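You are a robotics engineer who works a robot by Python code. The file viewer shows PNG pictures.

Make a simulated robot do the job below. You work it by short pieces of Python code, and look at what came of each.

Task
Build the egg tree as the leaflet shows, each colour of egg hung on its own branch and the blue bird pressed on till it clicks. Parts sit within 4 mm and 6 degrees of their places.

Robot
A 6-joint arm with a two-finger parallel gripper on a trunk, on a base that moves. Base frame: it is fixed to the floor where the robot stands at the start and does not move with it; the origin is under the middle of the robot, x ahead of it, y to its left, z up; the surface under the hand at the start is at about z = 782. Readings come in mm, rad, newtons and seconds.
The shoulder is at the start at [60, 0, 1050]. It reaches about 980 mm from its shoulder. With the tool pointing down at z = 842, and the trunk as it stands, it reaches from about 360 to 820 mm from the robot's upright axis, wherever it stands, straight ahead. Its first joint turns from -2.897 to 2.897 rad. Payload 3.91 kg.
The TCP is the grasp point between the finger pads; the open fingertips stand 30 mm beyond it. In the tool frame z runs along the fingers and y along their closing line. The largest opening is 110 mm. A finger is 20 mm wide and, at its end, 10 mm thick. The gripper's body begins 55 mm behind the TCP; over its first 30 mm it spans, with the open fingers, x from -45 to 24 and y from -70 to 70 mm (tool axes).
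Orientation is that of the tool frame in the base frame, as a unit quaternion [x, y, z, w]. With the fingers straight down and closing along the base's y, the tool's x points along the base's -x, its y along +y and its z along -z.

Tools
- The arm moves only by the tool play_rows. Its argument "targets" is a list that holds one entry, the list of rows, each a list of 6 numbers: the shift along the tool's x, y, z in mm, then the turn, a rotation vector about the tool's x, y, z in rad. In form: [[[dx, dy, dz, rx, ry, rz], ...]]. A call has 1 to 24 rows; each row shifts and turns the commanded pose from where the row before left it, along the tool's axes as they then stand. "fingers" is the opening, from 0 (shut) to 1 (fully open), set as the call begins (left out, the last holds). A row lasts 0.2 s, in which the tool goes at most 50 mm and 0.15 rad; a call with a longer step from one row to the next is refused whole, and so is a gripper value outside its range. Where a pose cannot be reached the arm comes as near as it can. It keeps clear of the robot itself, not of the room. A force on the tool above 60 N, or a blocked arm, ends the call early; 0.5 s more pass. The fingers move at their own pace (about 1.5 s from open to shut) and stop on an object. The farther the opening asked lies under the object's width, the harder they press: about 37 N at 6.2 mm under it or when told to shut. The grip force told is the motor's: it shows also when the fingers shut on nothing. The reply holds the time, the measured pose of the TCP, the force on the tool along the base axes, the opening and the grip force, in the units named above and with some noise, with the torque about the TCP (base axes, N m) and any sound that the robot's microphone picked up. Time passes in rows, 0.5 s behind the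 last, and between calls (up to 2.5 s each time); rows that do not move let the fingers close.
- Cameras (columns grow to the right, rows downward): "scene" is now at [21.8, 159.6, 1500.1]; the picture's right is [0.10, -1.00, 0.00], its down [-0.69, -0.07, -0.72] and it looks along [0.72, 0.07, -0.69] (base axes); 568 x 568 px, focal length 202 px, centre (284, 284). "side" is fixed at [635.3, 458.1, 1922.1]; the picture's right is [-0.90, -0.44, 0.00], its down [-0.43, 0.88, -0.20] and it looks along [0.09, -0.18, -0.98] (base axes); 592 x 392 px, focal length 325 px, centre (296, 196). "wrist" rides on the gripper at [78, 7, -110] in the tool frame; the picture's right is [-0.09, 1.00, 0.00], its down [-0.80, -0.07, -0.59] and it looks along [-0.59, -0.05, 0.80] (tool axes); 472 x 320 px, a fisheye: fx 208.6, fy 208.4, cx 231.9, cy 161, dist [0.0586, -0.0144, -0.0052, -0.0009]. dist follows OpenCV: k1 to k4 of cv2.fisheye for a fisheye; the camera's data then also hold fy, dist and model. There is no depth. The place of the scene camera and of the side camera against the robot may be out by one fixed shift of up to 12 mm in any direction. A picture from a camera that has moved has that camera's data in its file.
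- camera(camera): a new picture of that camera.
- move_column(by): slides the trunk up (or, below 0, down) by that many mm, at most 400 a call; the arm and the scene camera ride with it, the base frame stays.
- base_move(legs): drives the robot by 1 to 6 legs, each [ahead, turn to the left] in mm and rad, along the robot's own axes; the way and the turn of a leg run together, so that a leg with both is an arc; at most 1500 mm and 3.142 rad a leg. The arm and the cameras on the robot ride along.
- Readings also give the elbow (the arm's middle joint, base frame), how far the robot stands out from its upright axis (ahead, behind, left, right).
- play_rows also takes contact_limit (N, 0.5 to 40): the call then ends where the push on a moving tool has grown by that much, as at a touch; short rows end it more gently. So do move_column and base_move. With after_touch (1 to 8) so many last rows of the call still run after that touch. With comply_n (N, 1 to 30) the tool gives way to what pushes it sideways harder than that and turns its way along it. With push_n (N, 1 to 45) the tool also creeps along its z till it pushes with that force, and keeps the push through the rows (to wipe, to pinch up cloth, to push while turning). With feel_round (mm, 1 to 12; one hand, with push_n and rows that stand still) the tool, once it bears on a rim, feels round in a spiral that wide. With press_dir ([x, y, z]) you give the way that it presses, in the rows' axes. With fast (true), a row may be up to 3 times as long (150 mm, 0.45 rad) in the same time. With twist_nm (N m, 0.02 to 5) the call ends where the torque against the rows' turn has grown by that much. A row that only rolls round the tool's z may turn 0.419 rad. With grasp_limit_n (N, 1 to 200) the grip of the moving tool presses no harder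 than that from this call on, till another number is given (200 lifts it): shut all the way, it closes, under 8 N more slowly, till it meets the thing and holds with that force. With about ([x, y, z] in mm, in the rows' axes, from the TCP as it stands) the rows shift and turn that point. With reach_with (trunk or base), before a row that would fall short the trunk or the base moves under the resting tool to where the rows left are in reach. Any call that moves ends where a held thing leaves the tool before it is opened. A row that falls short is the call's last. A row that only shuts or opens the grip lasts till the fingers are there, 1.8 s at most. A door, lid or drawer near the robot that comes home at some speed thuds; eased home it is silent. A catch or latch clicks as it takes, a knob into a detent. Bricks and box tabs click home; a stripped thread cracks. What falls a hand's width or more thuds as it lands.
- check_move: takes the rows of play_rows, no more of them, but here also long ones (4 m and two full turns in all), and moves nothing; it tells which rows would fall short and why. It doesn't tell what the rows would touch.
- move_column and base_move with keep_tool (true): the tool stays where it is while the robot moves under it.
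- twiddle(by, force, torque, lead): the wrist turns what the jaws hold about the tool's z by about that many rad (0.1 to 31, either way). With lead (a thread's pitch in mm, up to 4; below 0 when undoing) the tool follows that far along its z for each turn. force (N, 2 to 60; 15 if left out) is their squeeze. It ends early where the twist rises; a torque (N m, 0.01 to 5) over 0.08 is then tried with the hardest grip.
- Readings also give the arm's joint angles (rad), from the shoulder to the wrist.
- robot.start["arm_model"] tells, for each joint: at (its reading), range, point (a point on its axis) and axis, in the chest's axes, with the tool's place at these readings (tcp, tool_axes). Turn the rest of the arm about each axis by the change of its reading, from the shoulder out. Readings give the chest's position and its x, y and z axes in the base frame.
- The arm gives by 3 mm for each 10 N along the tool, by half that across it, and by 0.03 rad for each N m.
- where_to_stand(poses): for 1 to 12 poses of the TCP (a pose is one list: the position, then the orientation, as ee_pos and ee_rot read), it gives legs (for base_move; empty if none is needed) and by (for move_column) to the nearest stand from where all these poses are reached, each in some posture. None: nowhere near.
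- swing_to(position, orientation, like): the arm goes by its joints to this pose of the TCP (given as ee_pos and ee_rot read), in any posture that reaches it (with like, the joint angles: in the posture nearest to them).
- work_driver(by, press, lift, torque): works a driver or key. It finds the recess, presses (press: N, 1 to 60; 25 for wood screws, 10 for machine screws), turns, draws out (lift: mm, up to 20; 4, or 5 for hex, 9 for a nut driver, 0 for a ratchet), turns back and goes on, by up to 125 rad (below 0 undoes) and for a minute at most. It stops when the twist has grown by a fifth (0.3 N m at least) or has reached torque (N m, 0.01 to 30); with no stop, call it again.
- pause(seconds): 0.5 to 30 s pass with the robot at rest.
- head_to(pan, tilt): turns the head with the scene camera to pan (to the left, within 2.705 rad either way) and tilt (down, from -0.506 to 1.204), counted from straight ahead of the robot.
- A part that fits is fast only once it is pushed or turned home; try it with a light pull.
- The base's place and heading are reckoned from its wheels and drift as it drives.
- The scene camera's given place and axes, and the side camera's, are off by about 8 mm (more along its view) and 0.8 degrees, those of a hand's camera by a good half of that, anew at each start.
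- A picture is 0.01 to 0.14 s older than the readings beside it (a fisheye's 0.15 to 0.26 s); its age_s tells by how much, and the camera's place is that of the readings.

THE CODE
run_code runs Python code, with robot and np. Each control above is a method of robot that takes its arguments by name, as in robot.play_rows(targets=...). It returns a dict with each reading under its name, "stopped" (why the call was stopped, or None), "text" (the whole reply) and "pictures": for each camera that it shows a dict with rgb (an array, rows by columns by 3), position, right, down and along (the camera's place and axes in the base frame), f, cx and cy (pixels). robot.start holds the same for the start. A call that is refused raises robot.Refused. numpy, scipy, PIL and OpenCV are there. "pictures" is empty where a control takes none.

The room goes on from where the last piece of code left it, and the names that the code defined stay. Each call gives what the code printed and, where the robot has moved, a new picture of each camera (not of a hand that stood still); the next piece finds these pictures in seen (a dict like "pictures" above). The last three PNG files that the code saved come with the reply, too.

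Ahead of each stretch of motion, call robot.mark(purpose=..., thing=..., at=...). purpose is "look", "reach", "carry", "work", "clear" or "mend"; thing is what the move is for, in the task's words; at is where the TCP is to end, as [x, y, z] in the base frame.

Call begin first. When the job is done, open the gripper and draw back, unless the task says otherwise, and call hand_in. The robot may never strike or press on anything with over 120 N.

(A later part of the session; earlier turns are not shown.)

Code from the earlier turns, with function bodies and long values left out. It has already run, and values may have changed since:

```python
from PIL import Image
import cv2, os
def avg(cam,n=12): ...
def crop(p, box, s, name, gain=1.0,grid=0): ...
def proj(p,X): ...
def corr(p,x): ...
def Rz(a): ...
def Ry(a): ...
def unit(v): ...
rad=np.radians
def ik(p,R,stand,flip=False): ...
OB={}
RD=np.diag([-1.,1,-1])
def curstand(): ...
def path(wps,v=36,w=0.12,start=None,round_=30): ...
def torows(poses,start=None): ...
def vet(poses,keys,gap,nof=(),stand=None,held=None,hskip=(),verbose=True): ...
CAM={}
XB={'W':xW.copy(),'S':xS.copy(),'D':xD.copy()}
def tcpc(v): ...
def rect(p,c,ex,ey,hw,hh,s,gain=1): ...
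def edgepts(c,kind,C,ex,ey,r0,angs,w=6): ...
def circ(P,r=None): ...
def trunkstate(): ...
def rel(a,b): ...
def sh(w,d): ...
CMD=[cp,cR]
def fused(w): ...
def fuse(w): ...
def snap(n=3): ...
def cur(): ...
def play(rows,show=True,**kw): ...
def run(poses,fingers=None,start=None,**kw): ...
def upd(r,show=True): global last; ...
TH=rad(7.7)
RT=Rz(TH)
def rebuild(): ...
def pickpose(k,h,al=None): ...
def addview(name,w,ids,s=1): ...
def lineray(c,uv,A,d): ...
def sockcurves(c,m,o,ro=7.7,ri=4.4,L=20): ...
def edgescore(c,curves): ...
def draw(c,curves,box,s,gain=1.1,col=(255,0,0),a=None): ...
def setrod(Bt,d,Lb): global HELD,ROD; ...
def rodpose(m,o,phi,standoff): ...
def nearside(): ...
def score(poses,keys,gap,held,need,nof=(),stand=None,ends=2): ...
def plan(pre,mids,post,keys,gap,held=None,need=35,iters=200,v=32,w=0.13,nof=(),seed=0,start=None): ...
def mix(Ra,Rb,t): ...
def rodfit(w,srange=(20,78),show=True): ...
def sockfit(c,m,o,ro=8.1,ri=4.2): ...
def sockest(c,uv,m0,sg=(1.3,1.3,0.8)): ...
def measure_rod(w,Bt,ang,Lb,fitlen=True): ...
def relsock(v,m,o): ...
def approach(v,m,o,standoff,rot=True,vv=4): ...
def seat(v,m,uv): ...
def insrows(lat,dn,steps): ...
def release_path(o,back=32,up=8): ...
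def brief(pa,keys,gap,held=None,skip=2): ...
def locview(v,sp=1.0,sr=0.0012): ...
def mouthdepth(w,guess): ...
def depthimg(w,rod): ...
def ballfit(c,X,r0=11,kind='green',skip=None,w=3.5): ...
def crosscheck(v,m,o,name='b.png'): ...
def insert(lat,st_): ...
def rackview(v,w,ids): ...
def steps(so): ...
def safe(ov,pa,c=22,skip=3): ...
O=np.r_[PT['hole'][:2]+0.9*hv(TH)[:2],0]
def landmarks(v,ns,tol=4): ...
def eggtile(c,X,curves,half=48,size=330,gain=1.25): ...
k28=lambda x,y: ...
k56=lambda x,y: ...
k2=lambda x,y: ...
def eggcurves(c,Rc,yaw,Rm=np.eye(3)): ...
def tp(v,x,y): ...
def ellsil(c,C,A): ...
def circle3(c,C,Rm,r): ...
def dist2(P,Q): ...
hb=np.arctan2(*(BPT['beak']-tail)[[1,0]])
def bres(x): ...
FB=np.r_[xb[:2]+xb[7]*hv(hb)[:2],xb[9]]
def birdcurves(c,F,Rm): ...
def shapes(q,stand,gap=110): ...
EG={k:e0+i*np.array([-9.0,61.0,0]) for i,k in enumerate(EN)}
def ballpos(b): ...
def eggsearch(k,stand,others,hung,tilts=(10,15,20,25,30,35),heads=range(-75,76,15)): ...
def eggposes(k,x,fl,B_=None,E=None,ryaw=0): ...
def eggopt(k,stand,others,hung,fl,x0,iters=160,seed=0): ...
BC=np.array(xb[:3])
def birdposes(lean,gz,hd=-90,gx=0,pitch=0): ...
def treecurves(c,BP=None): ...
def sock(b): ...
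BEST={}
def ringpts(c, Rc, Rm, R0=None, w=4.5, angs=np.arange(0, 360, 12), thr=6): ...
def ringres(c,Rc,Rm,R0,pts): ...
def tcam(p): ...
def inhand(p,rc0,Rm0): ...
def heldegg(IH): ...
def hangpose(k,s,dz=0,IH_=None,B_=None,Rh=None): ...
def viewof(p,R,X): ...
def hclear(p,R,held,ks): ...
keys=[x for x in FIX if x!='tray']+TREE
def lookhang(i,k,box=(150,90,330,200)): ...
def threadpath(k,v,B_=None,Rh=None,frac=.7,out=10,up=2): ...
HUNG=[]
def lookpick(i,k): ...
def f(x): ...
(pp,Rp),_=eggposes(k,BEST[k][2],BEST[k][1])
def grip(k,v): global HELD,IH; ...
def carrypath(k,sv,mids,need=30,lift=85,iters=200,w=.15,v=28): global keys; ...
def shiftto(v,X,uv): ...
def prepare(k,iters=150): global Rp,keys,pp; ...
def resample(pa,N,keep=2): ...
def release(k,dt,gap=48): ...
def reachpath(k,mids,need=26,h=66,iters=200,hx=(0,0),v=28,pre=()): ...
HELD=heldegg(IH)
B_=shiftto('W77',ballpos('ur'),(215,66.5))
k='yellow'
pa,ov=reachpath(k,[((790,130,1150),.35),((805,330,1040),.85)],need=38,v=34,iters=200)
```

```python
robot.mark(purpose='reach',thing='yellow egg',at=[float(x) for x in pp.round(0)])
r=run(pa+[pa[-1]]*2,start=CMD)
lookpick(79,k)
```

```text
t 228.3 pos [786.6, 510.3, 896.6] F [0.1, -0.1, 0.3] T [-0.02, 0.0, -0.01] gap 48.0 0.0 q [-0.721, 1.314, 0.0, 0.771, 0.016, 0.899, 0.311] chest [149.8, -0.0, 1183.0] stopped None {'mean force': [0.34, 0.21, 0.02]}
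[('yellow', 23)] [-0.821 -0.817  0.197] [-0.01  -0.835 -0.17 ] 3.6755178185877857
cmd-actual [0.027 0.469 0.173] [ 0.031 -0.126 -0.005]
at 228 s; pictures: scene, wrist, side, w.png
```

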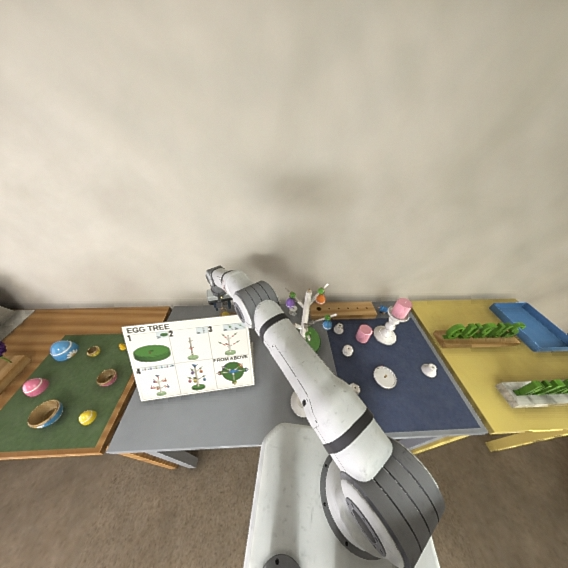

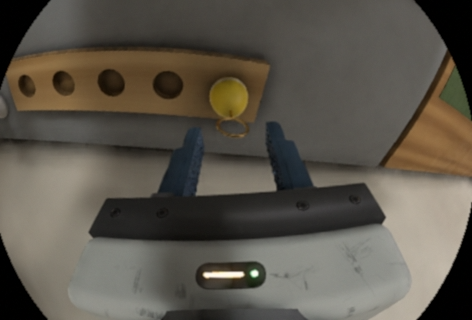

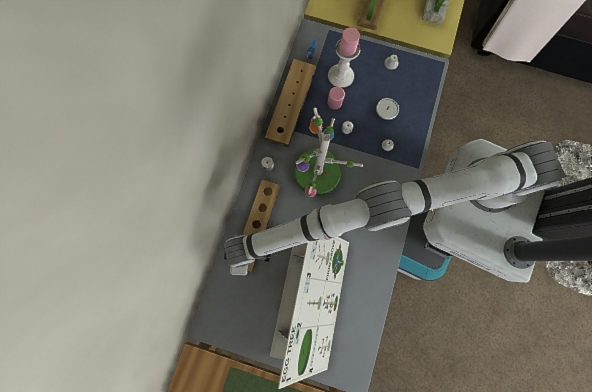

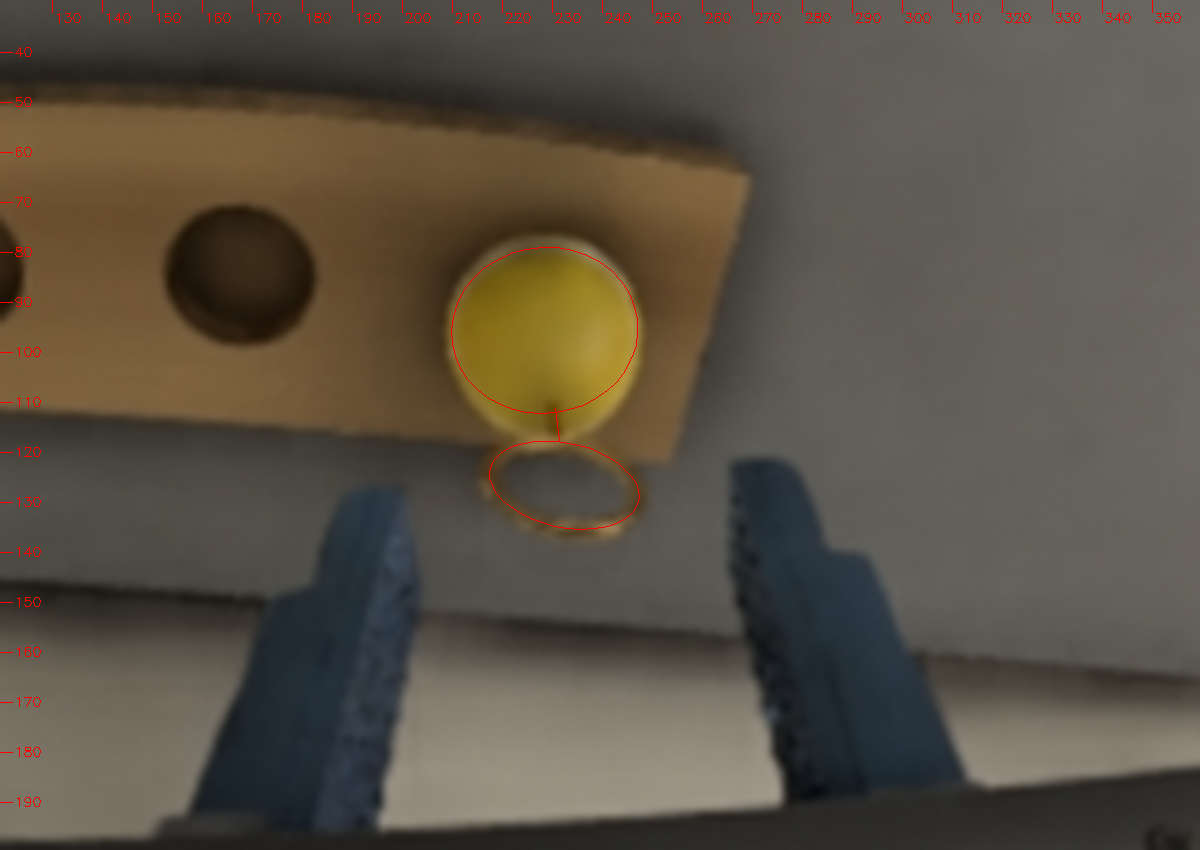

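```python
pa=path([(pp+[.6,.6,-.4],Rp)],v=15,start=CMD); print([x[5] for x in vet(pa,['leaflet'],48,nof=('table',),verbose=False)])
r=run(pa+[pa[-1]],start=CMD)
lookpick(80,k); pa_,Ra_=tcpc('W80'); e_=Ra_.T@(EG[k]-pa_); print('egg in tool',e_)
assert abs(e_[1])<2.5 and abs(e_[0]-2)<3.5 and 21<e_[2]<27
grip(k,'W80')
```

```text
[(43.8, 'wall/rail'), (43.6, 'wall/rail'), (43.5, 'wall/rail'), (43.4, 'wall/rail'), (40.8, 'leaflet/fore'), (35.3, 'leaflet/fore')]
t 229.9 pos [785.5, 511.2, 829.8] F [0.1, 0.4, 0.2] T [0.01, 0.01, 0.01] gap 48.0 0.0 q [-0.723, 1.457, 0.0, 0.654, 0.016, 0.873, 0.312] chest [149.8, -0.0, 1183.1] stopped None {}
[('yellow', 15)] [-0.564  0.243 -0.426] [-0.191 -0.204 -0.095] 1.4262031286165162
cmd-actual [ 0.792 -0.277 -0.856] [ 0.076 -0.088  0.062]
egg in tool [ 2.689 -0.937 24.876]
ring before [ -4.921   2.262 -26.465]
t 231.5 pos [785.7, 511.0, 829.4] F [-0.4, 0.7, 0.5] T [0.01, 0.04, -0.04] gap 34.8 8.1 q [-0.723, 1.449, 0.0, 0.672, 0.012, 0.859, 0.316] chest [149.8, -0.0, 1183.1] stopped None {'mean force': [-0.09, -0.03, 0.56]}
inhand n 18 cost 0.9 shift [-0.3  1.  -0.2] [0.7 0.8 0. ] ring [ -5.9   3.8 -26.6]
12 0 [587. 105. 968.] [[237.0, 199.0], [253.0, 179.0], [224.0, 216.0]] (5.5, 'Bfront/fl2', 0.35) (1.5, 'Bfront') [-0.23  0.53  2.28  0.23  0.35 -0.36]
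61 0 [545.  99. 992.] [[226.0, 213.0], [234.0, 203.0], [218.0, 223.0]] (18.7, 'Bfront/fr2', 0.34) (17.4, 'Bfront') [-0.24  0.41  2.4   0.24  0.34 -0.35]
62 20 [ 544.   99. 1012.] [[225.0, 197.0], [231.0, 184.0], [217.0, 210.0]] (17.9, 'Bfront/fr2', 0.39) (9.2, 'Bfront') [-0.24  0.35  2.4   0.21  0.39 -0.31]
66 44 [ 540.   98. 1038.] [[223.0, 181.0], [228.0, 166.0], [216.0, 196.0]] (18.9, 'Bfront/fr', 0.47) (10.9, 'Bfront') [-0.24  0.28  2.4   0.18  0.47 -0.28]
70 60 [ 537.   98. 1056.] [[222.0, 172.0], [227.0, 157.0], [216.0, 189.0]] (26.9, 'Bfront/fr', 0.52) (21.1, 'Bfront') [-0.24  0.23  2.4   0.16  0.52 -0.26]
at 231 s; pictures: scene, wrist, side, w.png
```

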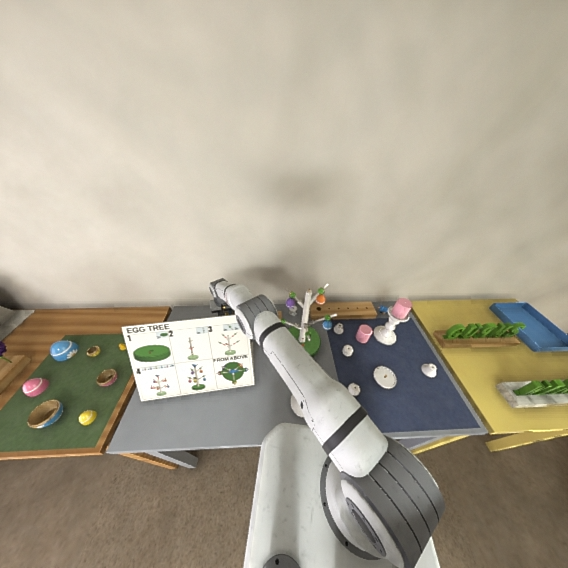

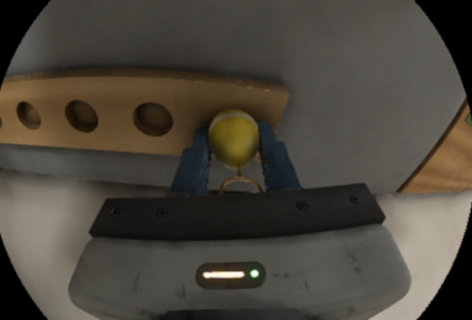

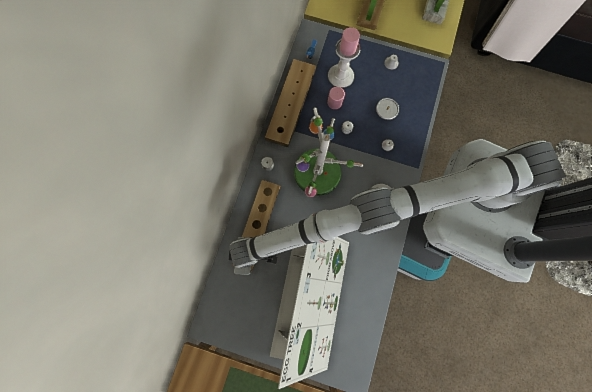

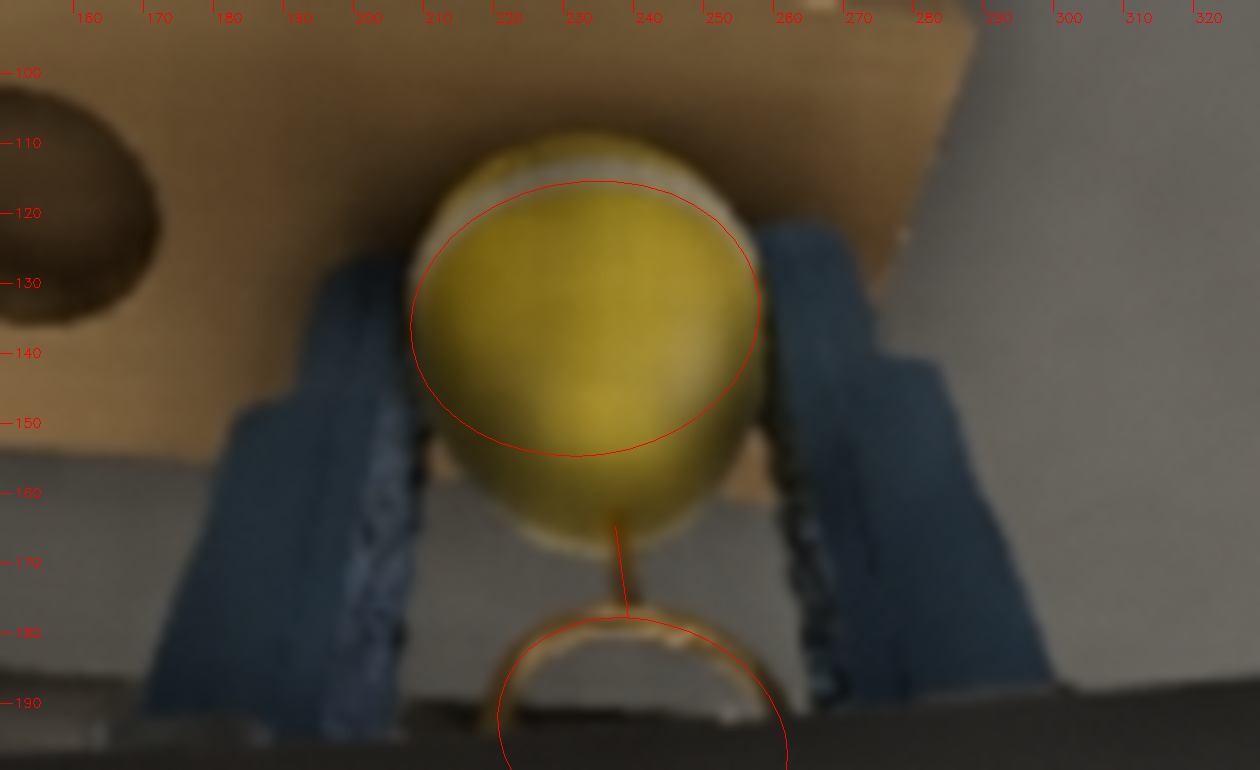

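```python
pa,ov=carrypath(k,(66,26),[((760,440,1080),.2),((620,285,1135),.7),((535,130,1065),1.)],need=36,v=34,iters=240)
```

```text
plan score 131.1 239
n 25 max dq 0.11 min lim 0.13 clear [(19.8, 'Bfront/fr'), (32.2, 'Bfront/fr'), (35.4, 'Bfront/fr')] held [(42.9, 'leaflet'), (44.7, 'leaflet')]
0 [787. 510. 832.] [-0.72  1.45  0.67  0.01  0.87  0.31] 0.01 0.61 (17.7, 'table/fr') (137.4, 'leaflet')
1 [787. 510. 846.] [-0.72  1.42  0.69  0.01  0.87  0.31] 0.03 0.64 (31.6, 'table/fr') (140.0, 'leaflet')
2 [787. 510. 880.] [-0.72  1.35  0.75  0.01  0.89  0.31] 0.07 0.71 (43.3, 'wall/rail') (150.7, 'leaflet')
3 [786. 502. 911.] [-0.71  1.27  0.82  0.02  0.9   0.3 ] 0.07 0.79 (44.8, 'wall/rail') (162.8, 'leaflet')
4 [783. 486. 937.] [-0.7   1.19  0.91  0.03  0.9   0.27] 0.09 0.87 (48.3, 'wall/rail') (159.6, 'leaflet')
5 [780. 462. 961.] [-0.67  1.11  1.01  0.04  0.9   0.24] 0.1 0.95 (53.4, 'wall/rail') (153.6, 'leaflet')
6 [774. 438. 984.] [-0.65  1.03  1.1   0.04  0.91  0.2 ] 0.09 1.02 (57.2, 'leaflet/cam') (148.6, 'leaflet')
7 [ 764.  415. 1006.] [-0.63  0.95  1.21  0.05  0.91  0.18] 0.1 1.1 (63.3, 'leaflet/cam') (140.4, 'leaflet')
8 [ 748.  395. 1027.] [-0.62  0.87  1.32  0.05  0.89  0.17] 0.11 1.11 (75.6, 'leaflet/cam') (113.7, 'leaflet')
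9 [ 730.  374. 1047.] [-0.61  0.78  1.42  0.05  0.88  0.17] 0.1 1.12 (87.0, 'Bul/rail') (86.5, 'leaflet')
10 [ 712.  354. 1068.] [-0.6   0.7   1.51  0.05  0.88  0.16] 0.09 1.05 (68.4, 'leaflet/fl') (61.9, 'leaflet')
11 [ 694.  334. 1088.] [-0.59  0.62  1.6   0.05  0.89  0.16] 0.08 0.97 (48.6, 'leaflet/fl') (44.7, 'leaflet')
12 [ 676.  313. 1109.] [-0.58  0.54  1.67  0.05  0.9   0.15] 0.08 0.89 (42.2, 'leaflet/fl') (42.9, 'leaflet')
13 [ 659.  293. 1129.] [-0.56  0.46  1.74  0.05  0.92  0.15] 0.08 0.82 (57.5, 'leaflet/fl') (57.5, 'leaflet')
14 [ 640.  273. 1141.] [-0.55  0.4   1.81  0.05  0.93  0.14] 0.07 0.75 (73.4, 'leaflet/fl') (75.3, 'leaflet')
15 [ 621.  252. 1139.] [-0.53  0.35  1.9   0.06  0.91  0.12] 0.08 0.67 (82.7, 'leaflet/fl') (89.0, 'leaflet')
16 [ 602.  230. 1124.] [-0.51  0.32  1.99  0.07  0.86  0.09] 0.09 0.57 (67.3, 'trunk/rail') (102.0, 'leaflet')
17 [ 582.  209. 1107.] [-0.48  0.3   2.08  0.09  0.81  0.05] 0.09 0.48 (50.2, 'trunk/rail') (105.1, 'Bfront')
18 [ 562.  187. 1089.] [-0.45  0.29  2.17  0.1   0.75  0.02] 0.09 0.39 (49.3, 'trunk/rail') (78.1, 'Bfront')
19 [ 542.  166. 1072.] [-0.42  0.28  2.25  0.11  0.7  -0.02] 0.08 0.31 (47.4, 'Bfront/fr') (56.9, 'Bfront')
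20 [ 522.  144. 1055.] [-0.39  0.28  2.33  0.13  0.64 -0.07] 0.08 0.23 (35.4, 'Bfront/fr') (47.0, 'Bfront')
21 [ 505.  123. 1038.] [-0.35  0.28  2.4   0.14  0.58 -0.12] 0.07 0.16 (46.3, 'Bfront/fr') (51.2, 'Bfront')
22 [ 504.  108. 1026.] [-0.3   0.3   2.44  0.15  0.52 -0.18] 0.07 0.13 (48.2, 'Bfront/fr') (48.8, 'Bfront')
23 [ 524.  100. 1021.] [-0.26  0.32  2.43  0.18  0.45 -0.26] 0.07 0.14 (32.2, 'Bfront/fr') (28.7, 'Bfront')
24 [ 540.   98. 1020.] [-0.24  0.33  2.41  0.2   0.41 -0.3 ] 0.05 0.16 (19.8, 'Bfront/fr') (11.6, 'Bfront')
at 231 s; pictures: none, as the robot has not moved
```

```python
pa=resample(pa,22); ov=brief(pa,keys,36,held=HELD)
ck=robot.check_move(targets=[torows(pa,CMD)]); print(ck['text'])
assert 'short' not in ck['text'] or 'no row' in ck['text'].lower() or '[]' in ck['text']
robot.mark(purpose='carry',thing='yellow egg',at=[float(x) for x in hangpose(k,12)[0].round(0)])
r=run(pa+[pa[-1]]*2,start=CMD)
lookhang(81,k)
crop(CAM['W81'],(195,155,270,200),16,'w2.png',1.3,grid=5)
```

```text
n 22 max dq 0.12 min lim 0.14 clear [(19.8, 'Bfront/fr'), (34.4, 'Bfront/fr'), (39.3, 'Bfront/fr')] held [(42.0, 'leaflet'), (47.5, 'Bfront')]
every row is in reach
t 236.3 pos [540.7, 97.7, 1020.4] F [-0.2, 0.8, -1.0] T [0.02, 0.01, 0.04] gap 34.8 8.8 q [-0.237, 0.325, 0.0, 2.409, 0.204, 0.419, -0.316] chest [149.8, -0.0, 1183.1] stopped None {'mean force': [0.41, -0.15, -0.06]}
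W81 v1 [106.5  33.3] [-0.19  0.9 ] 
W81 v2 [105.  129.8] [0.03 0.72] 
W81 corr [ 0.174 -0.502 -0.27 ] [ 1.368 -0.213  1.25 ] cost 0.4
cmd-actual [0.47  1.024 0.004] [ 0.206 -0.137  0.006]
at 236 s; pictures: scene, wrist, side, w.png, sd.png, w2.png
```

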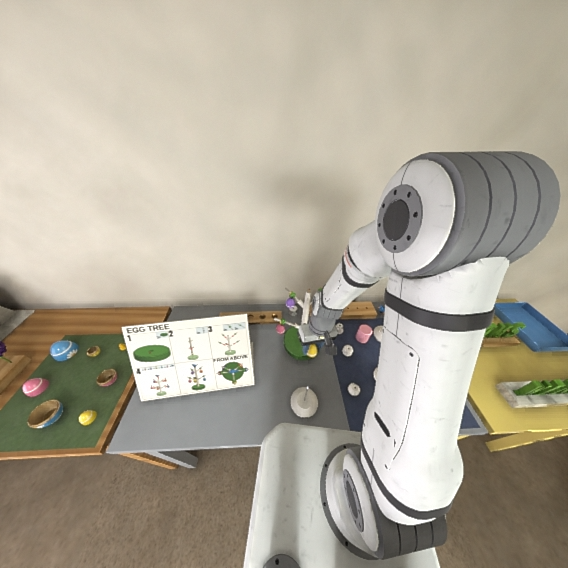

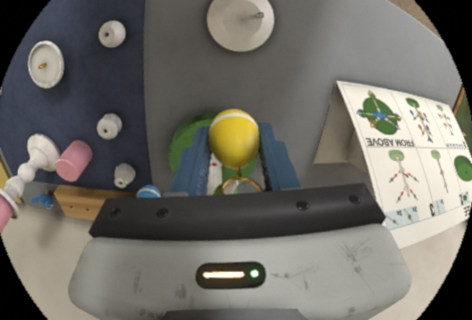

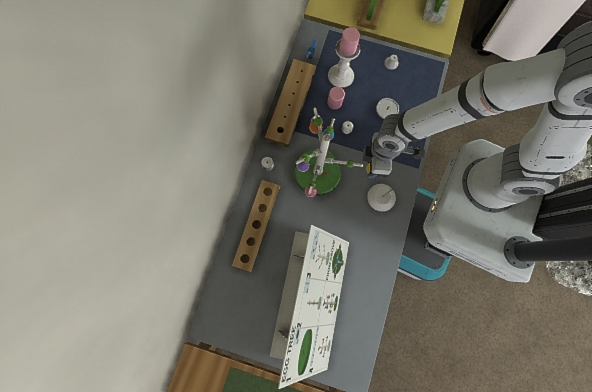

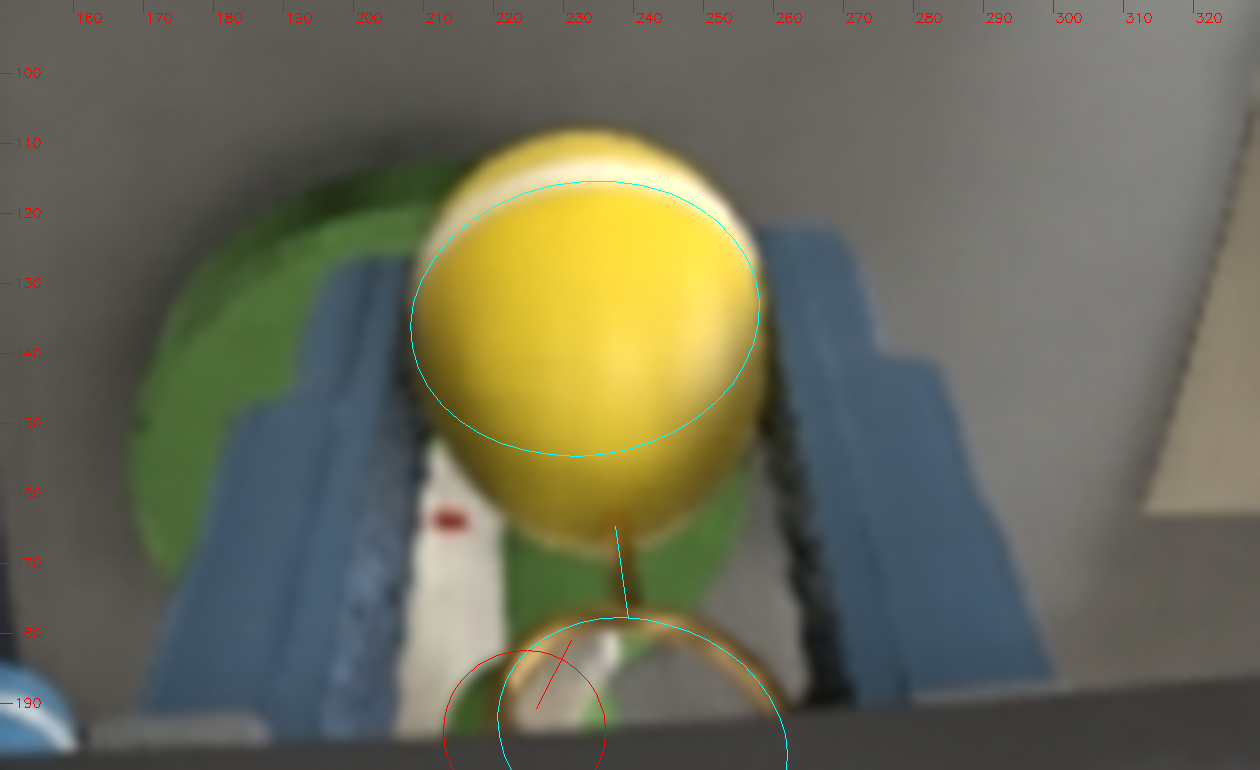

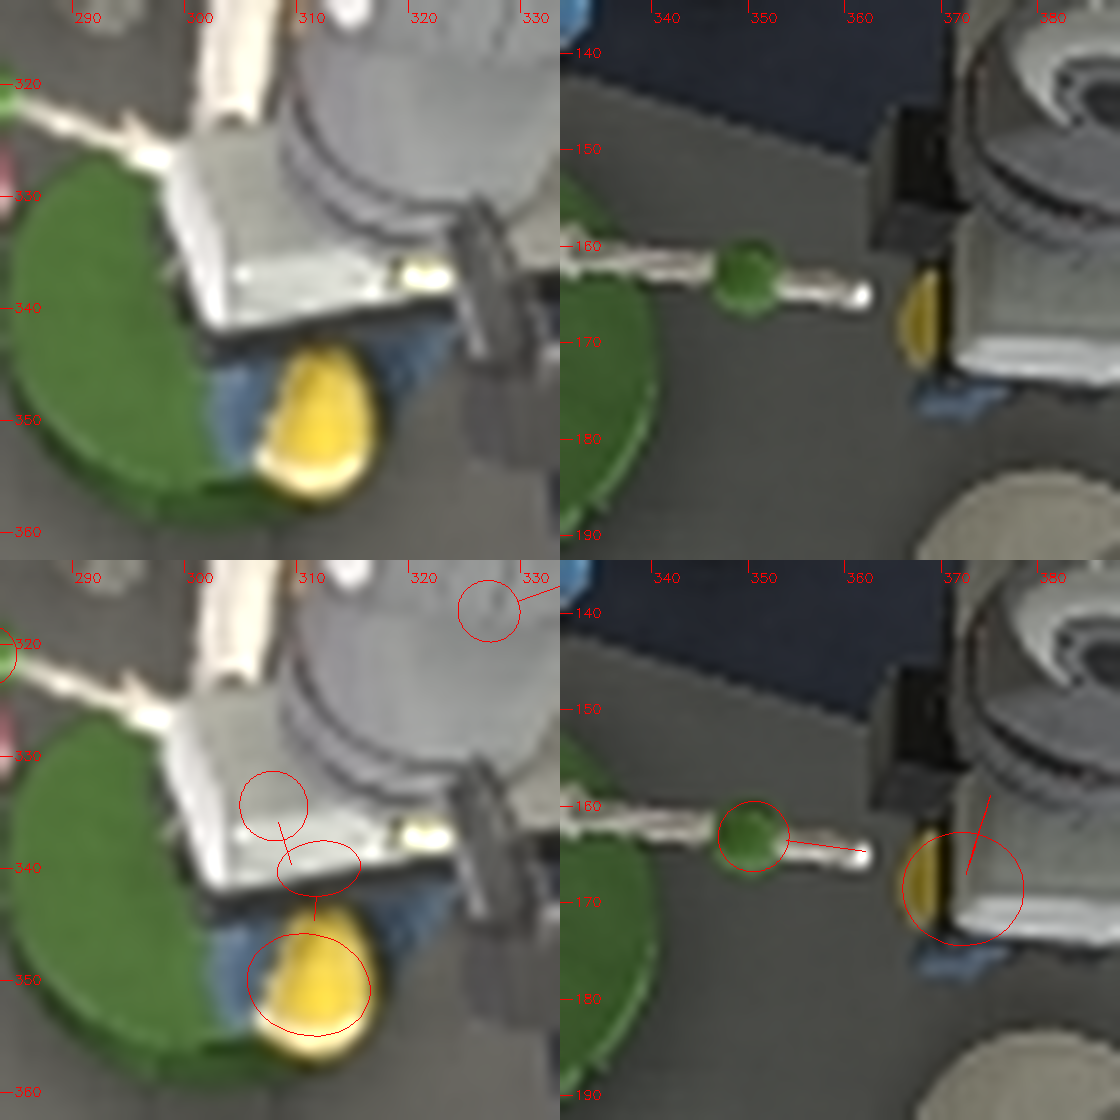

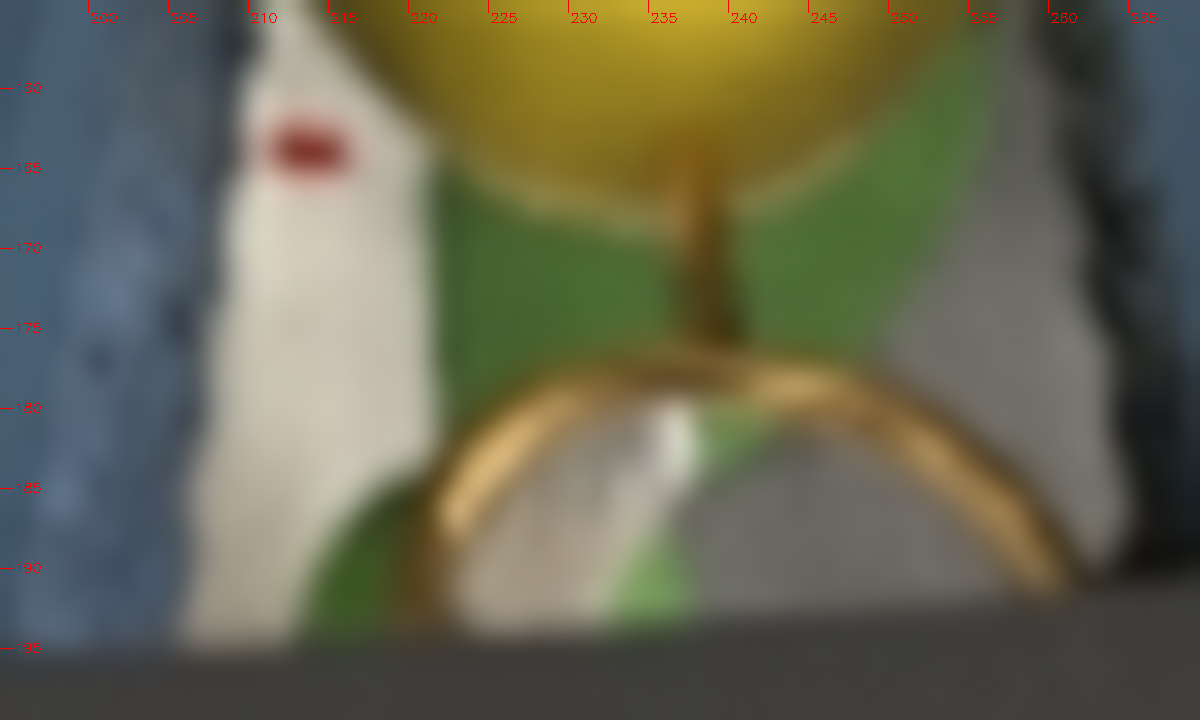

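```python
B_=shiftto('W81',ballpos('front')+[0,0,1.2],(225.6,195)); print(B_-ballpos('front'))
pa=threadpath(k,'W81',B_=B_,frac=.6,out=10.5,up=1.8)
r=run(pa+[pa[-1]],start=CMD,contact_limit=2.5)
lookhang(82,k)
```

```text
[-0.147  1.075  1.405]
17 hand (6.3, 'Bfront/fl2') held [11.6, 11.6, 12.2, 13.6, 15.4, 16.1, 13.0, 9.6, 6.6, 5.2, 5.4, 5.4, 5.3, 5.6, 5.4, 3.3, 2.7] lim 0.15 dq 0.01
t 240.1 pos [586.7, 104.9, 966.7] F [-0.2, -0.3, -0.1] T [0.0, 0.04, -0.02] gap 34.8 8.7 q [-0.229, 0.531, 0.0, 2.278, 0.244, 0.346, -0.367] chest [149.7, -0.0, 1183.1] stopped None {}
W82 v2 [ 84.8 119.2] [ 0.34 -0.56] 
W82 corr [-0.197  0.371 -0.076] [-0.81  -0.599 -0.815] cost 0.2
cmd-actual [ 0.36   1.388 -1.421] [0.126 0.022 0.059]
at 240 s; pictures: scene, wrist, side, w.png, sd.png
```

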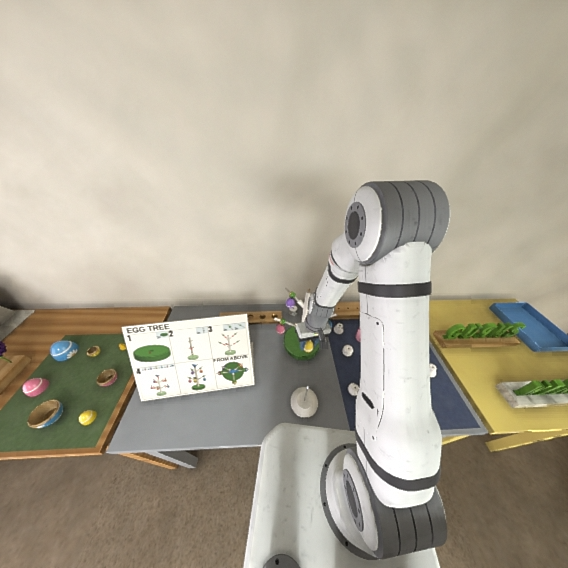

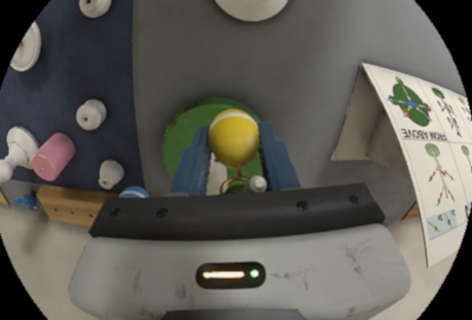

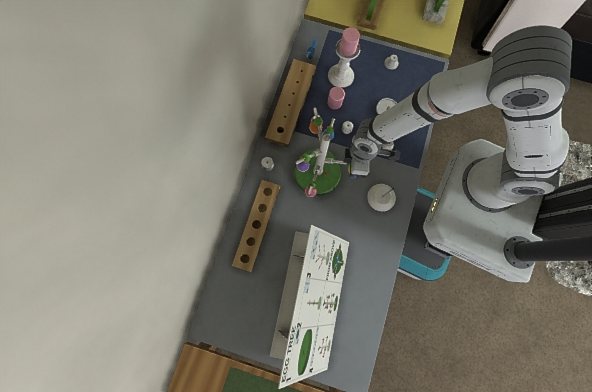

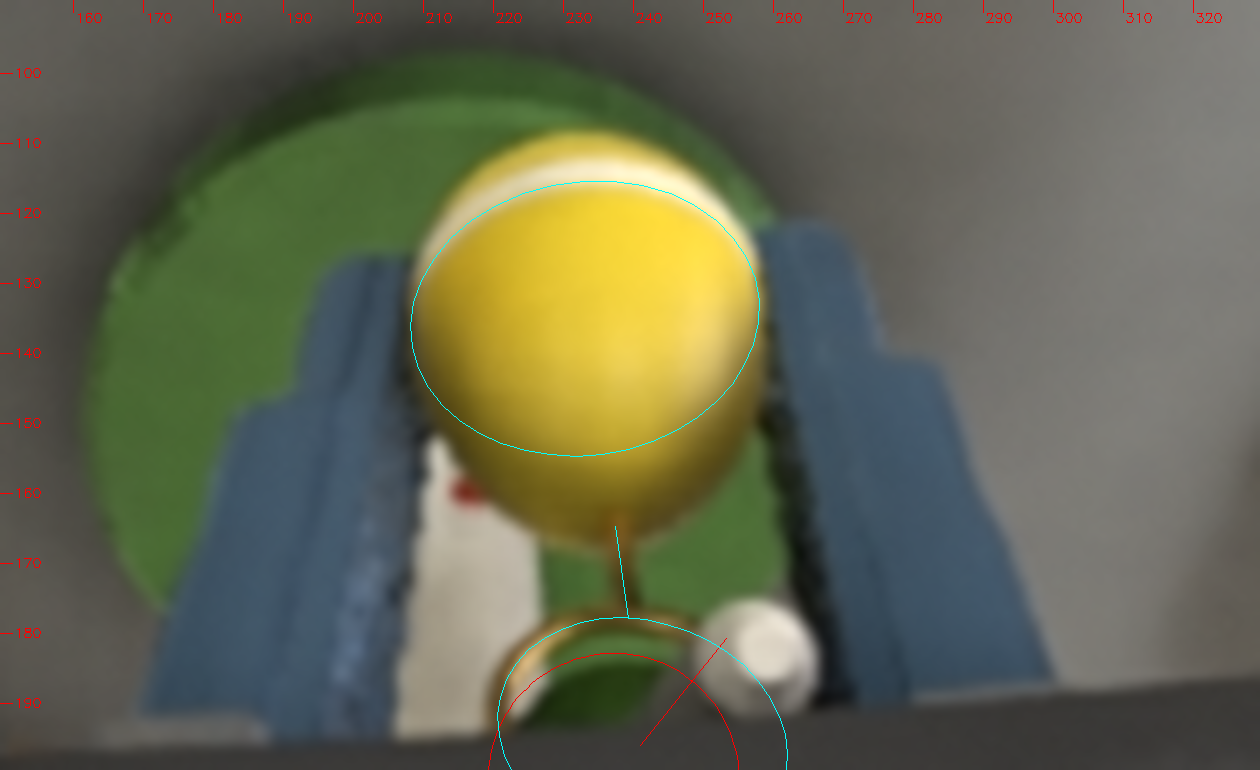

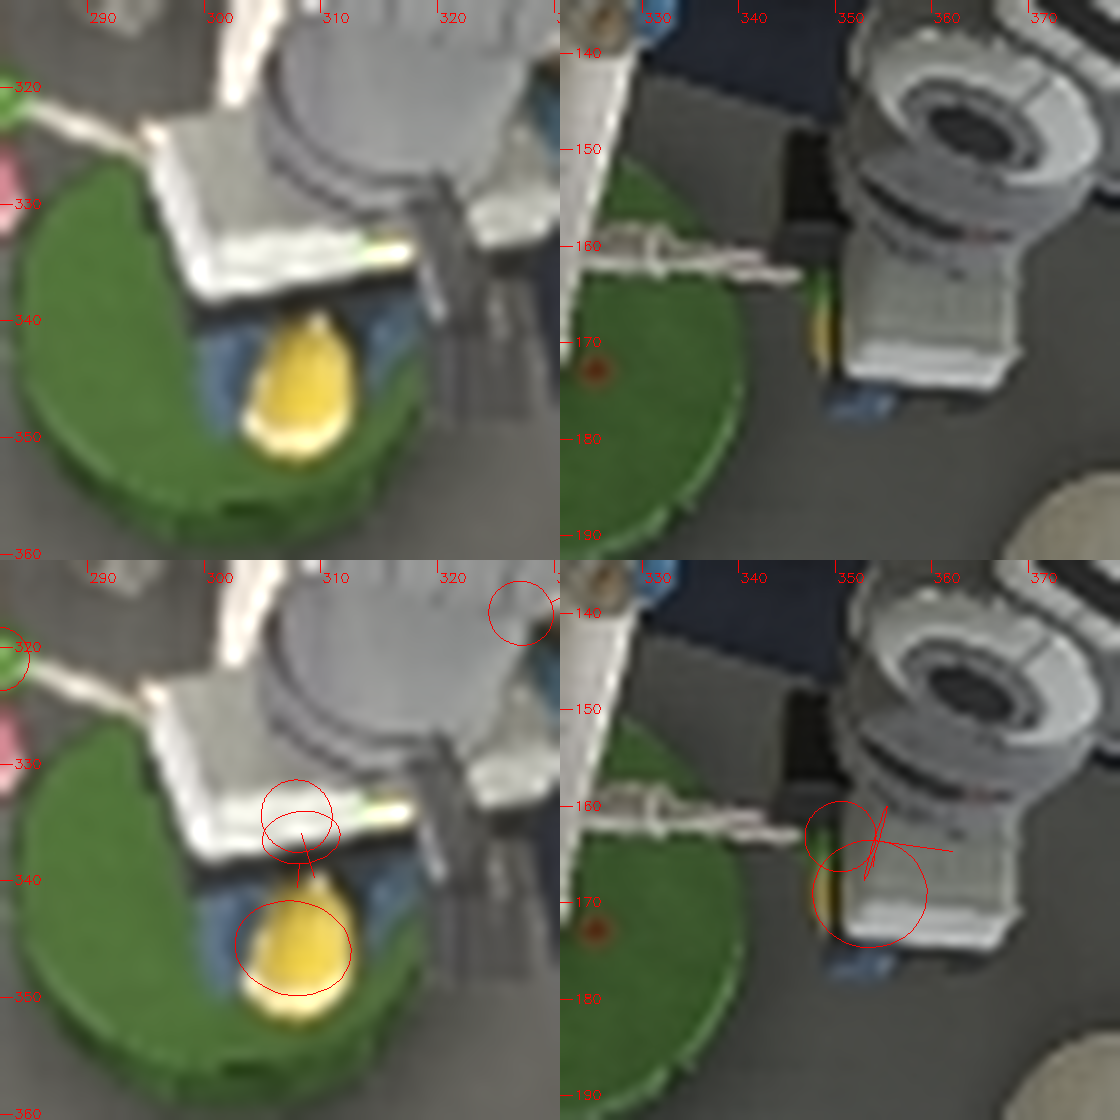

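```python
r=release(k,CMD[1]@[16,2,-92]); HUNG.append(k)
crop(avg('wrist',2),(130,40,330,200),5,'w.png',1.2)
ims=[]
for v in('W60','W73'):
    c=CAM[v]; L_=lambda u_:proj(c,[O+RT@[u_,y_,0]+[0,0,779.3] for y_ in np.linspace(-560,150,60)])
    a=draw(c,[L_(249)],(0,60,260,320) if v=='W60' else (0,20,260,280),2.6,1.2); ims.append(a)
Image.fromarray(np.hstack(ims)).save('w2.png')
def birdposes(x,BC_=None):
    lean,pitch,yaw,gx,gz=x; BC_=BC if BC_ is None else BC_
    Rp=Rz(hb-np.pi/2+rad(yaw))@Ry(-rad(lean))@Rz(-np.pi/2)@Ry(-rad(pitch))@RD
    pp=BC_-Rp@[gx,0,gz]; Rm=Rz(TH+np.pi/2-hb); return (pp,Rp),(np.array([O[0],O[1],1122.5])+Rm@(pp-FB),Rm@Rp)
def clears(p,R,gap,stand=None):
    stand=stand or curstand(); q=ik(p,R,stand)
    if q is None: return None
    B,C=shapes(q,stand,gap); out={}
    for key in('candle','rack'):
        P=OB[key]; ds=[]
        for n_,(c_,R_,h_) in B.items(): d=np.abs((P[:,:3]-c_)@R_)-h_; ds.append(((np.linalg.norm(np.maximum(d,0),axis=1)+np.minimum(d.max(1),0)-P[:,3]).min(),n_))
        for n_,(a_,b_,r_) in C.items(): t=np.clip((P[:,:3]-a_)@(b_-a_)/((b_-a_)@(b_-a_)),0,1); ds.append(((np.linalg.norm(P[:,:3]-a_-t[:,None]*(b_-a_),axis=1)-r_-P[:,3]).min(),n_))
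        out[key]=min(ds)
    for nm,nv,of in(('wall',RT[:,0],249+O@RT[:,0]),('table',np.array([0,0,-1.]),-779)):
        out[nm]=min([(of-(c_@nv+np.abs(nv@R_)@h_),n_) for n_,(c_,R_,h_) in B.items()]+[(of-max(a_@nv,b_@nv)-r_,n_) for n_,(a_,b_,r_) in C.items()])
    return {k_:(round(float(v_[0]),1),v_[1]) for k_,v_ in out.items()},q.round(2)
for lean in(12,16,20):
    for pitch in(26,32,38):
        (p1,R1),(p2,R2)=birdposes([lean,pitch,3,1.5,22]); print(lean,pitch,*clears(p1,R1,40))
```

```text
[(12.3, 'Bfront/fl2'), (12.1, 'Bfront/fl2'), (12.1, 'Bfront/fl2'), (12.4, 'Bfront/fl2'), (12.7, 'Bfront/fl'), (13.0, 'Bfront/fl'), (18.2, 'Bfront/fl'), (22.9, 'Bfront/fl')] [-0.21  0.29  2.3   0.15  0.56 -0.28]
t 242.9 pos [572.3, 92.8, 1058.3] F [0.2, 0.1, 0.0] T [-0.04, 0.0, -0.03] gap 47.8 0.1 q [-0.206, 0.283, 0.0, 2.302, 0.152, 0.567, -0.288] chest [149.7, -0.0, 1183.0] stopped None {}
12 26 {'candle': (21.4, 'body'), 'rack': (38.9, 'fr2'), 'wall': (17.9, 'rail'), 'table': (8.6, 'fr')} [ 0.31  1.37  0.95 -0.67  0.56  1.75]
12 32 {'candle': (21.5, 'body'), 'rack': (31.5, 'cam'), 'wall': (16.4, 'rail'), 'table': (8.3, 'fr')} [ 0.28  1.38  0.96 -0.89  0.59  1.97]
12 38 {'candle': (22.9, 'rail'), 'rack': (15.4, 'cam'), 'wall': (14.8, 'rail'), 'table': (8.0, 'fr')} [ 0.25  1.39  0.97 -1.07  0.64  2.15]
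16 26 {'candle': (13.8, 'body'), 'rack': (37.9, 'fr2'), 'wall': (23.1, 'rail'), 'table': (6.8, 'fr')} [ 0.32  1.34  1.02 -0.76  0.46  1.86]
16 32 {'candle': (14.0, 'body'), 'rack': (30.0, 'cam'), 'wall': (21.2, 'rail'), 'table': (6.4, 'fr')} [ 0.29  1.35  1.04 -1.    0.5   2.12]
16 38 {'candle': (16.7, 'rail'), 'rack': (14.4, 'cam'), 'wall': (19.2, 'rail'), 'table': (6.2, 'fr')} [ 0.26  1.37  1.03 -1.19  0.57  2.3 ]
20 26 {'candle': (6.7, 'body'), 'rack': (37.0, 'fr2'), 'wall': (28.5, 'rail'), 'table': (5.0, 'fr')} [ 0.32  1.32  1.09 -0.89  0.36  2.02]
20 32 {'candle': (7.0, 'body'), 'rack': (28.1, 'cam'), 'wall': (26.2, 'rail'), 'table': (4.7, 'fr')} [ 0.29  1.33  1.1  -1.16  0.43  2.3 ]
20 38 {'candle': (10.9, 'rail'), 'rack': (13.3, 'cam'), 'wall': (23.7, 'rail'), 'table': (4.5, 'fr')} [ 0.26  1.35  1.09 -1.33  0.52  2.49]
at 243 s; pictures: scene, wrist, side, w.png, w2.png
```

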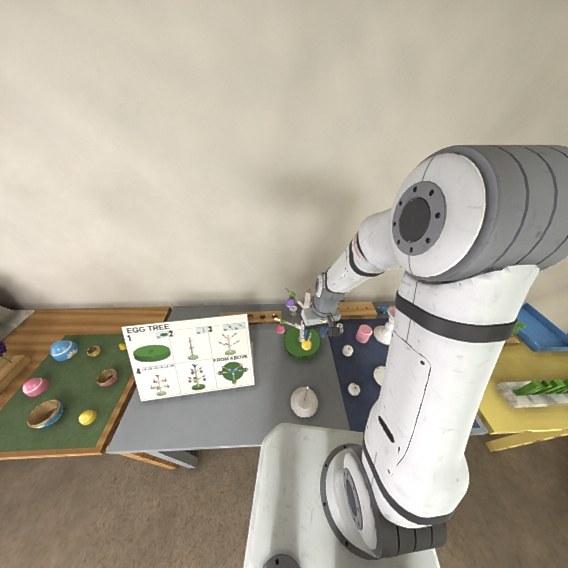

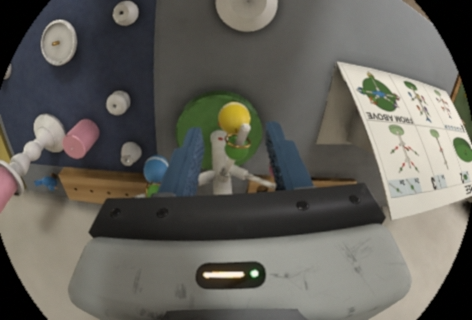

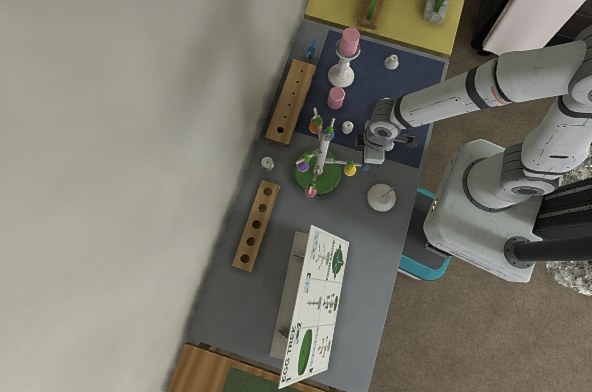

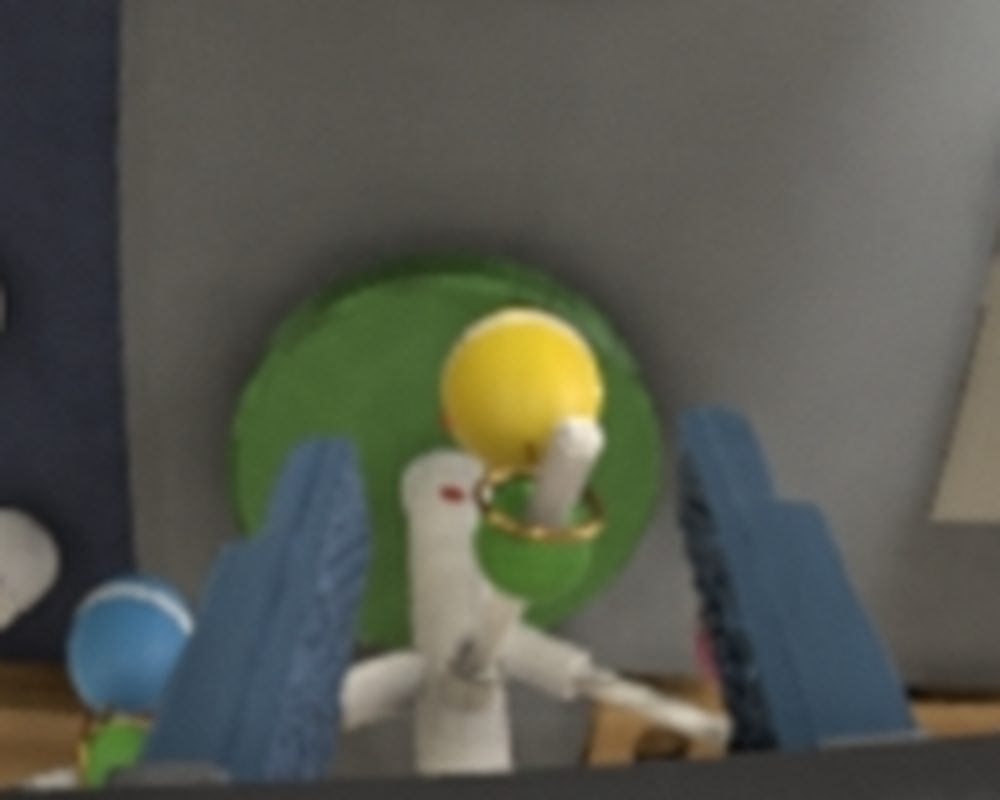

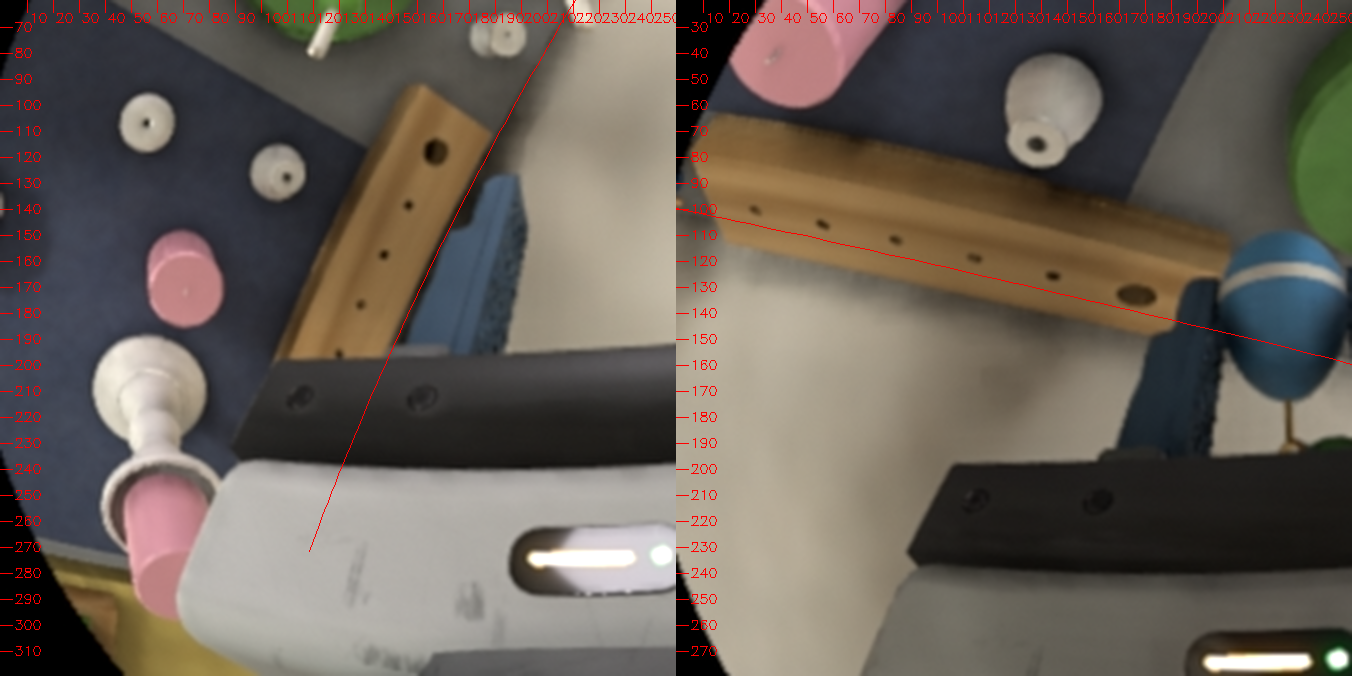

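```python
ims=[]
for v in('W77','W78','W60'):
    c=CAM[v]; a=rect(c,O+RT@[230,-150,0]+[0,0,779.3],-RT[:,1],-RT[:,0],330,70,1.9,1.3)
    for u_ in(249,269): y=int((70-(u_-230))*1.9); cv2.line(a,(0,y),(a.shape[1],y),(255,0,0),1)
    ims.append(a)
cD=corr(avg('side',12),XB['D']); cS=corr(avg('scene',8),XB['S'])
a=rect(cD,O+RT@[230,-250,0]+[0,0,779.3],-RT[:,1],-RT[:,0],330,70,1.9,1.5)
for u_ in(249,269): y=int((70-(u_-230))*1.9); cv2.line(a,(0,y),(a.shape[1],y),(255,0,0),1)
ims.append(a); Image.fromarray(np.vstack(ims)).save('w.png')
Pc=OB['candle']; Pc=Pc[(np.hypot(Pc[:,0]-776,Pc[:,1]+277)<70)]; print(len(Pc),[(z,round(float((np.hypot(Pc[:,0]-776,Pc[:,1]+277)+Pc[:,3])[np.abs(Pc[:,2]-z)<=10].max()),1)) for z in range(790,1020,20)])
Pc=Pc[Pc[:,2]>900]
Image.fromarray(np.hstack([draw(cD,[ellsil(cD,x[:3],np.eye(3)*x[3]) for x in Pc[::3]]+birdcurves(cD,FB,Rz(hb)),(295,15,375,105),8,1.3),draw(CAM['W60'],[ellsil(CAM['W60'],x[:3],np.eye(3)*x[3]) for x in Pc[::3]],(15,190,115,310),6,1.1)])).save('w2.png')
```

```text
92 [(790, 46.0), (810, 34.0), (830, 34.0), (850, 34.0), (870, 34.0), (890, 34.0), (910, 34.0), (930, 34.0), (950, 46.0), (970, 34.0), (990, 34.0), (1010, 34.0)]
at 243 s; pictures: w.png, w2.png
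```

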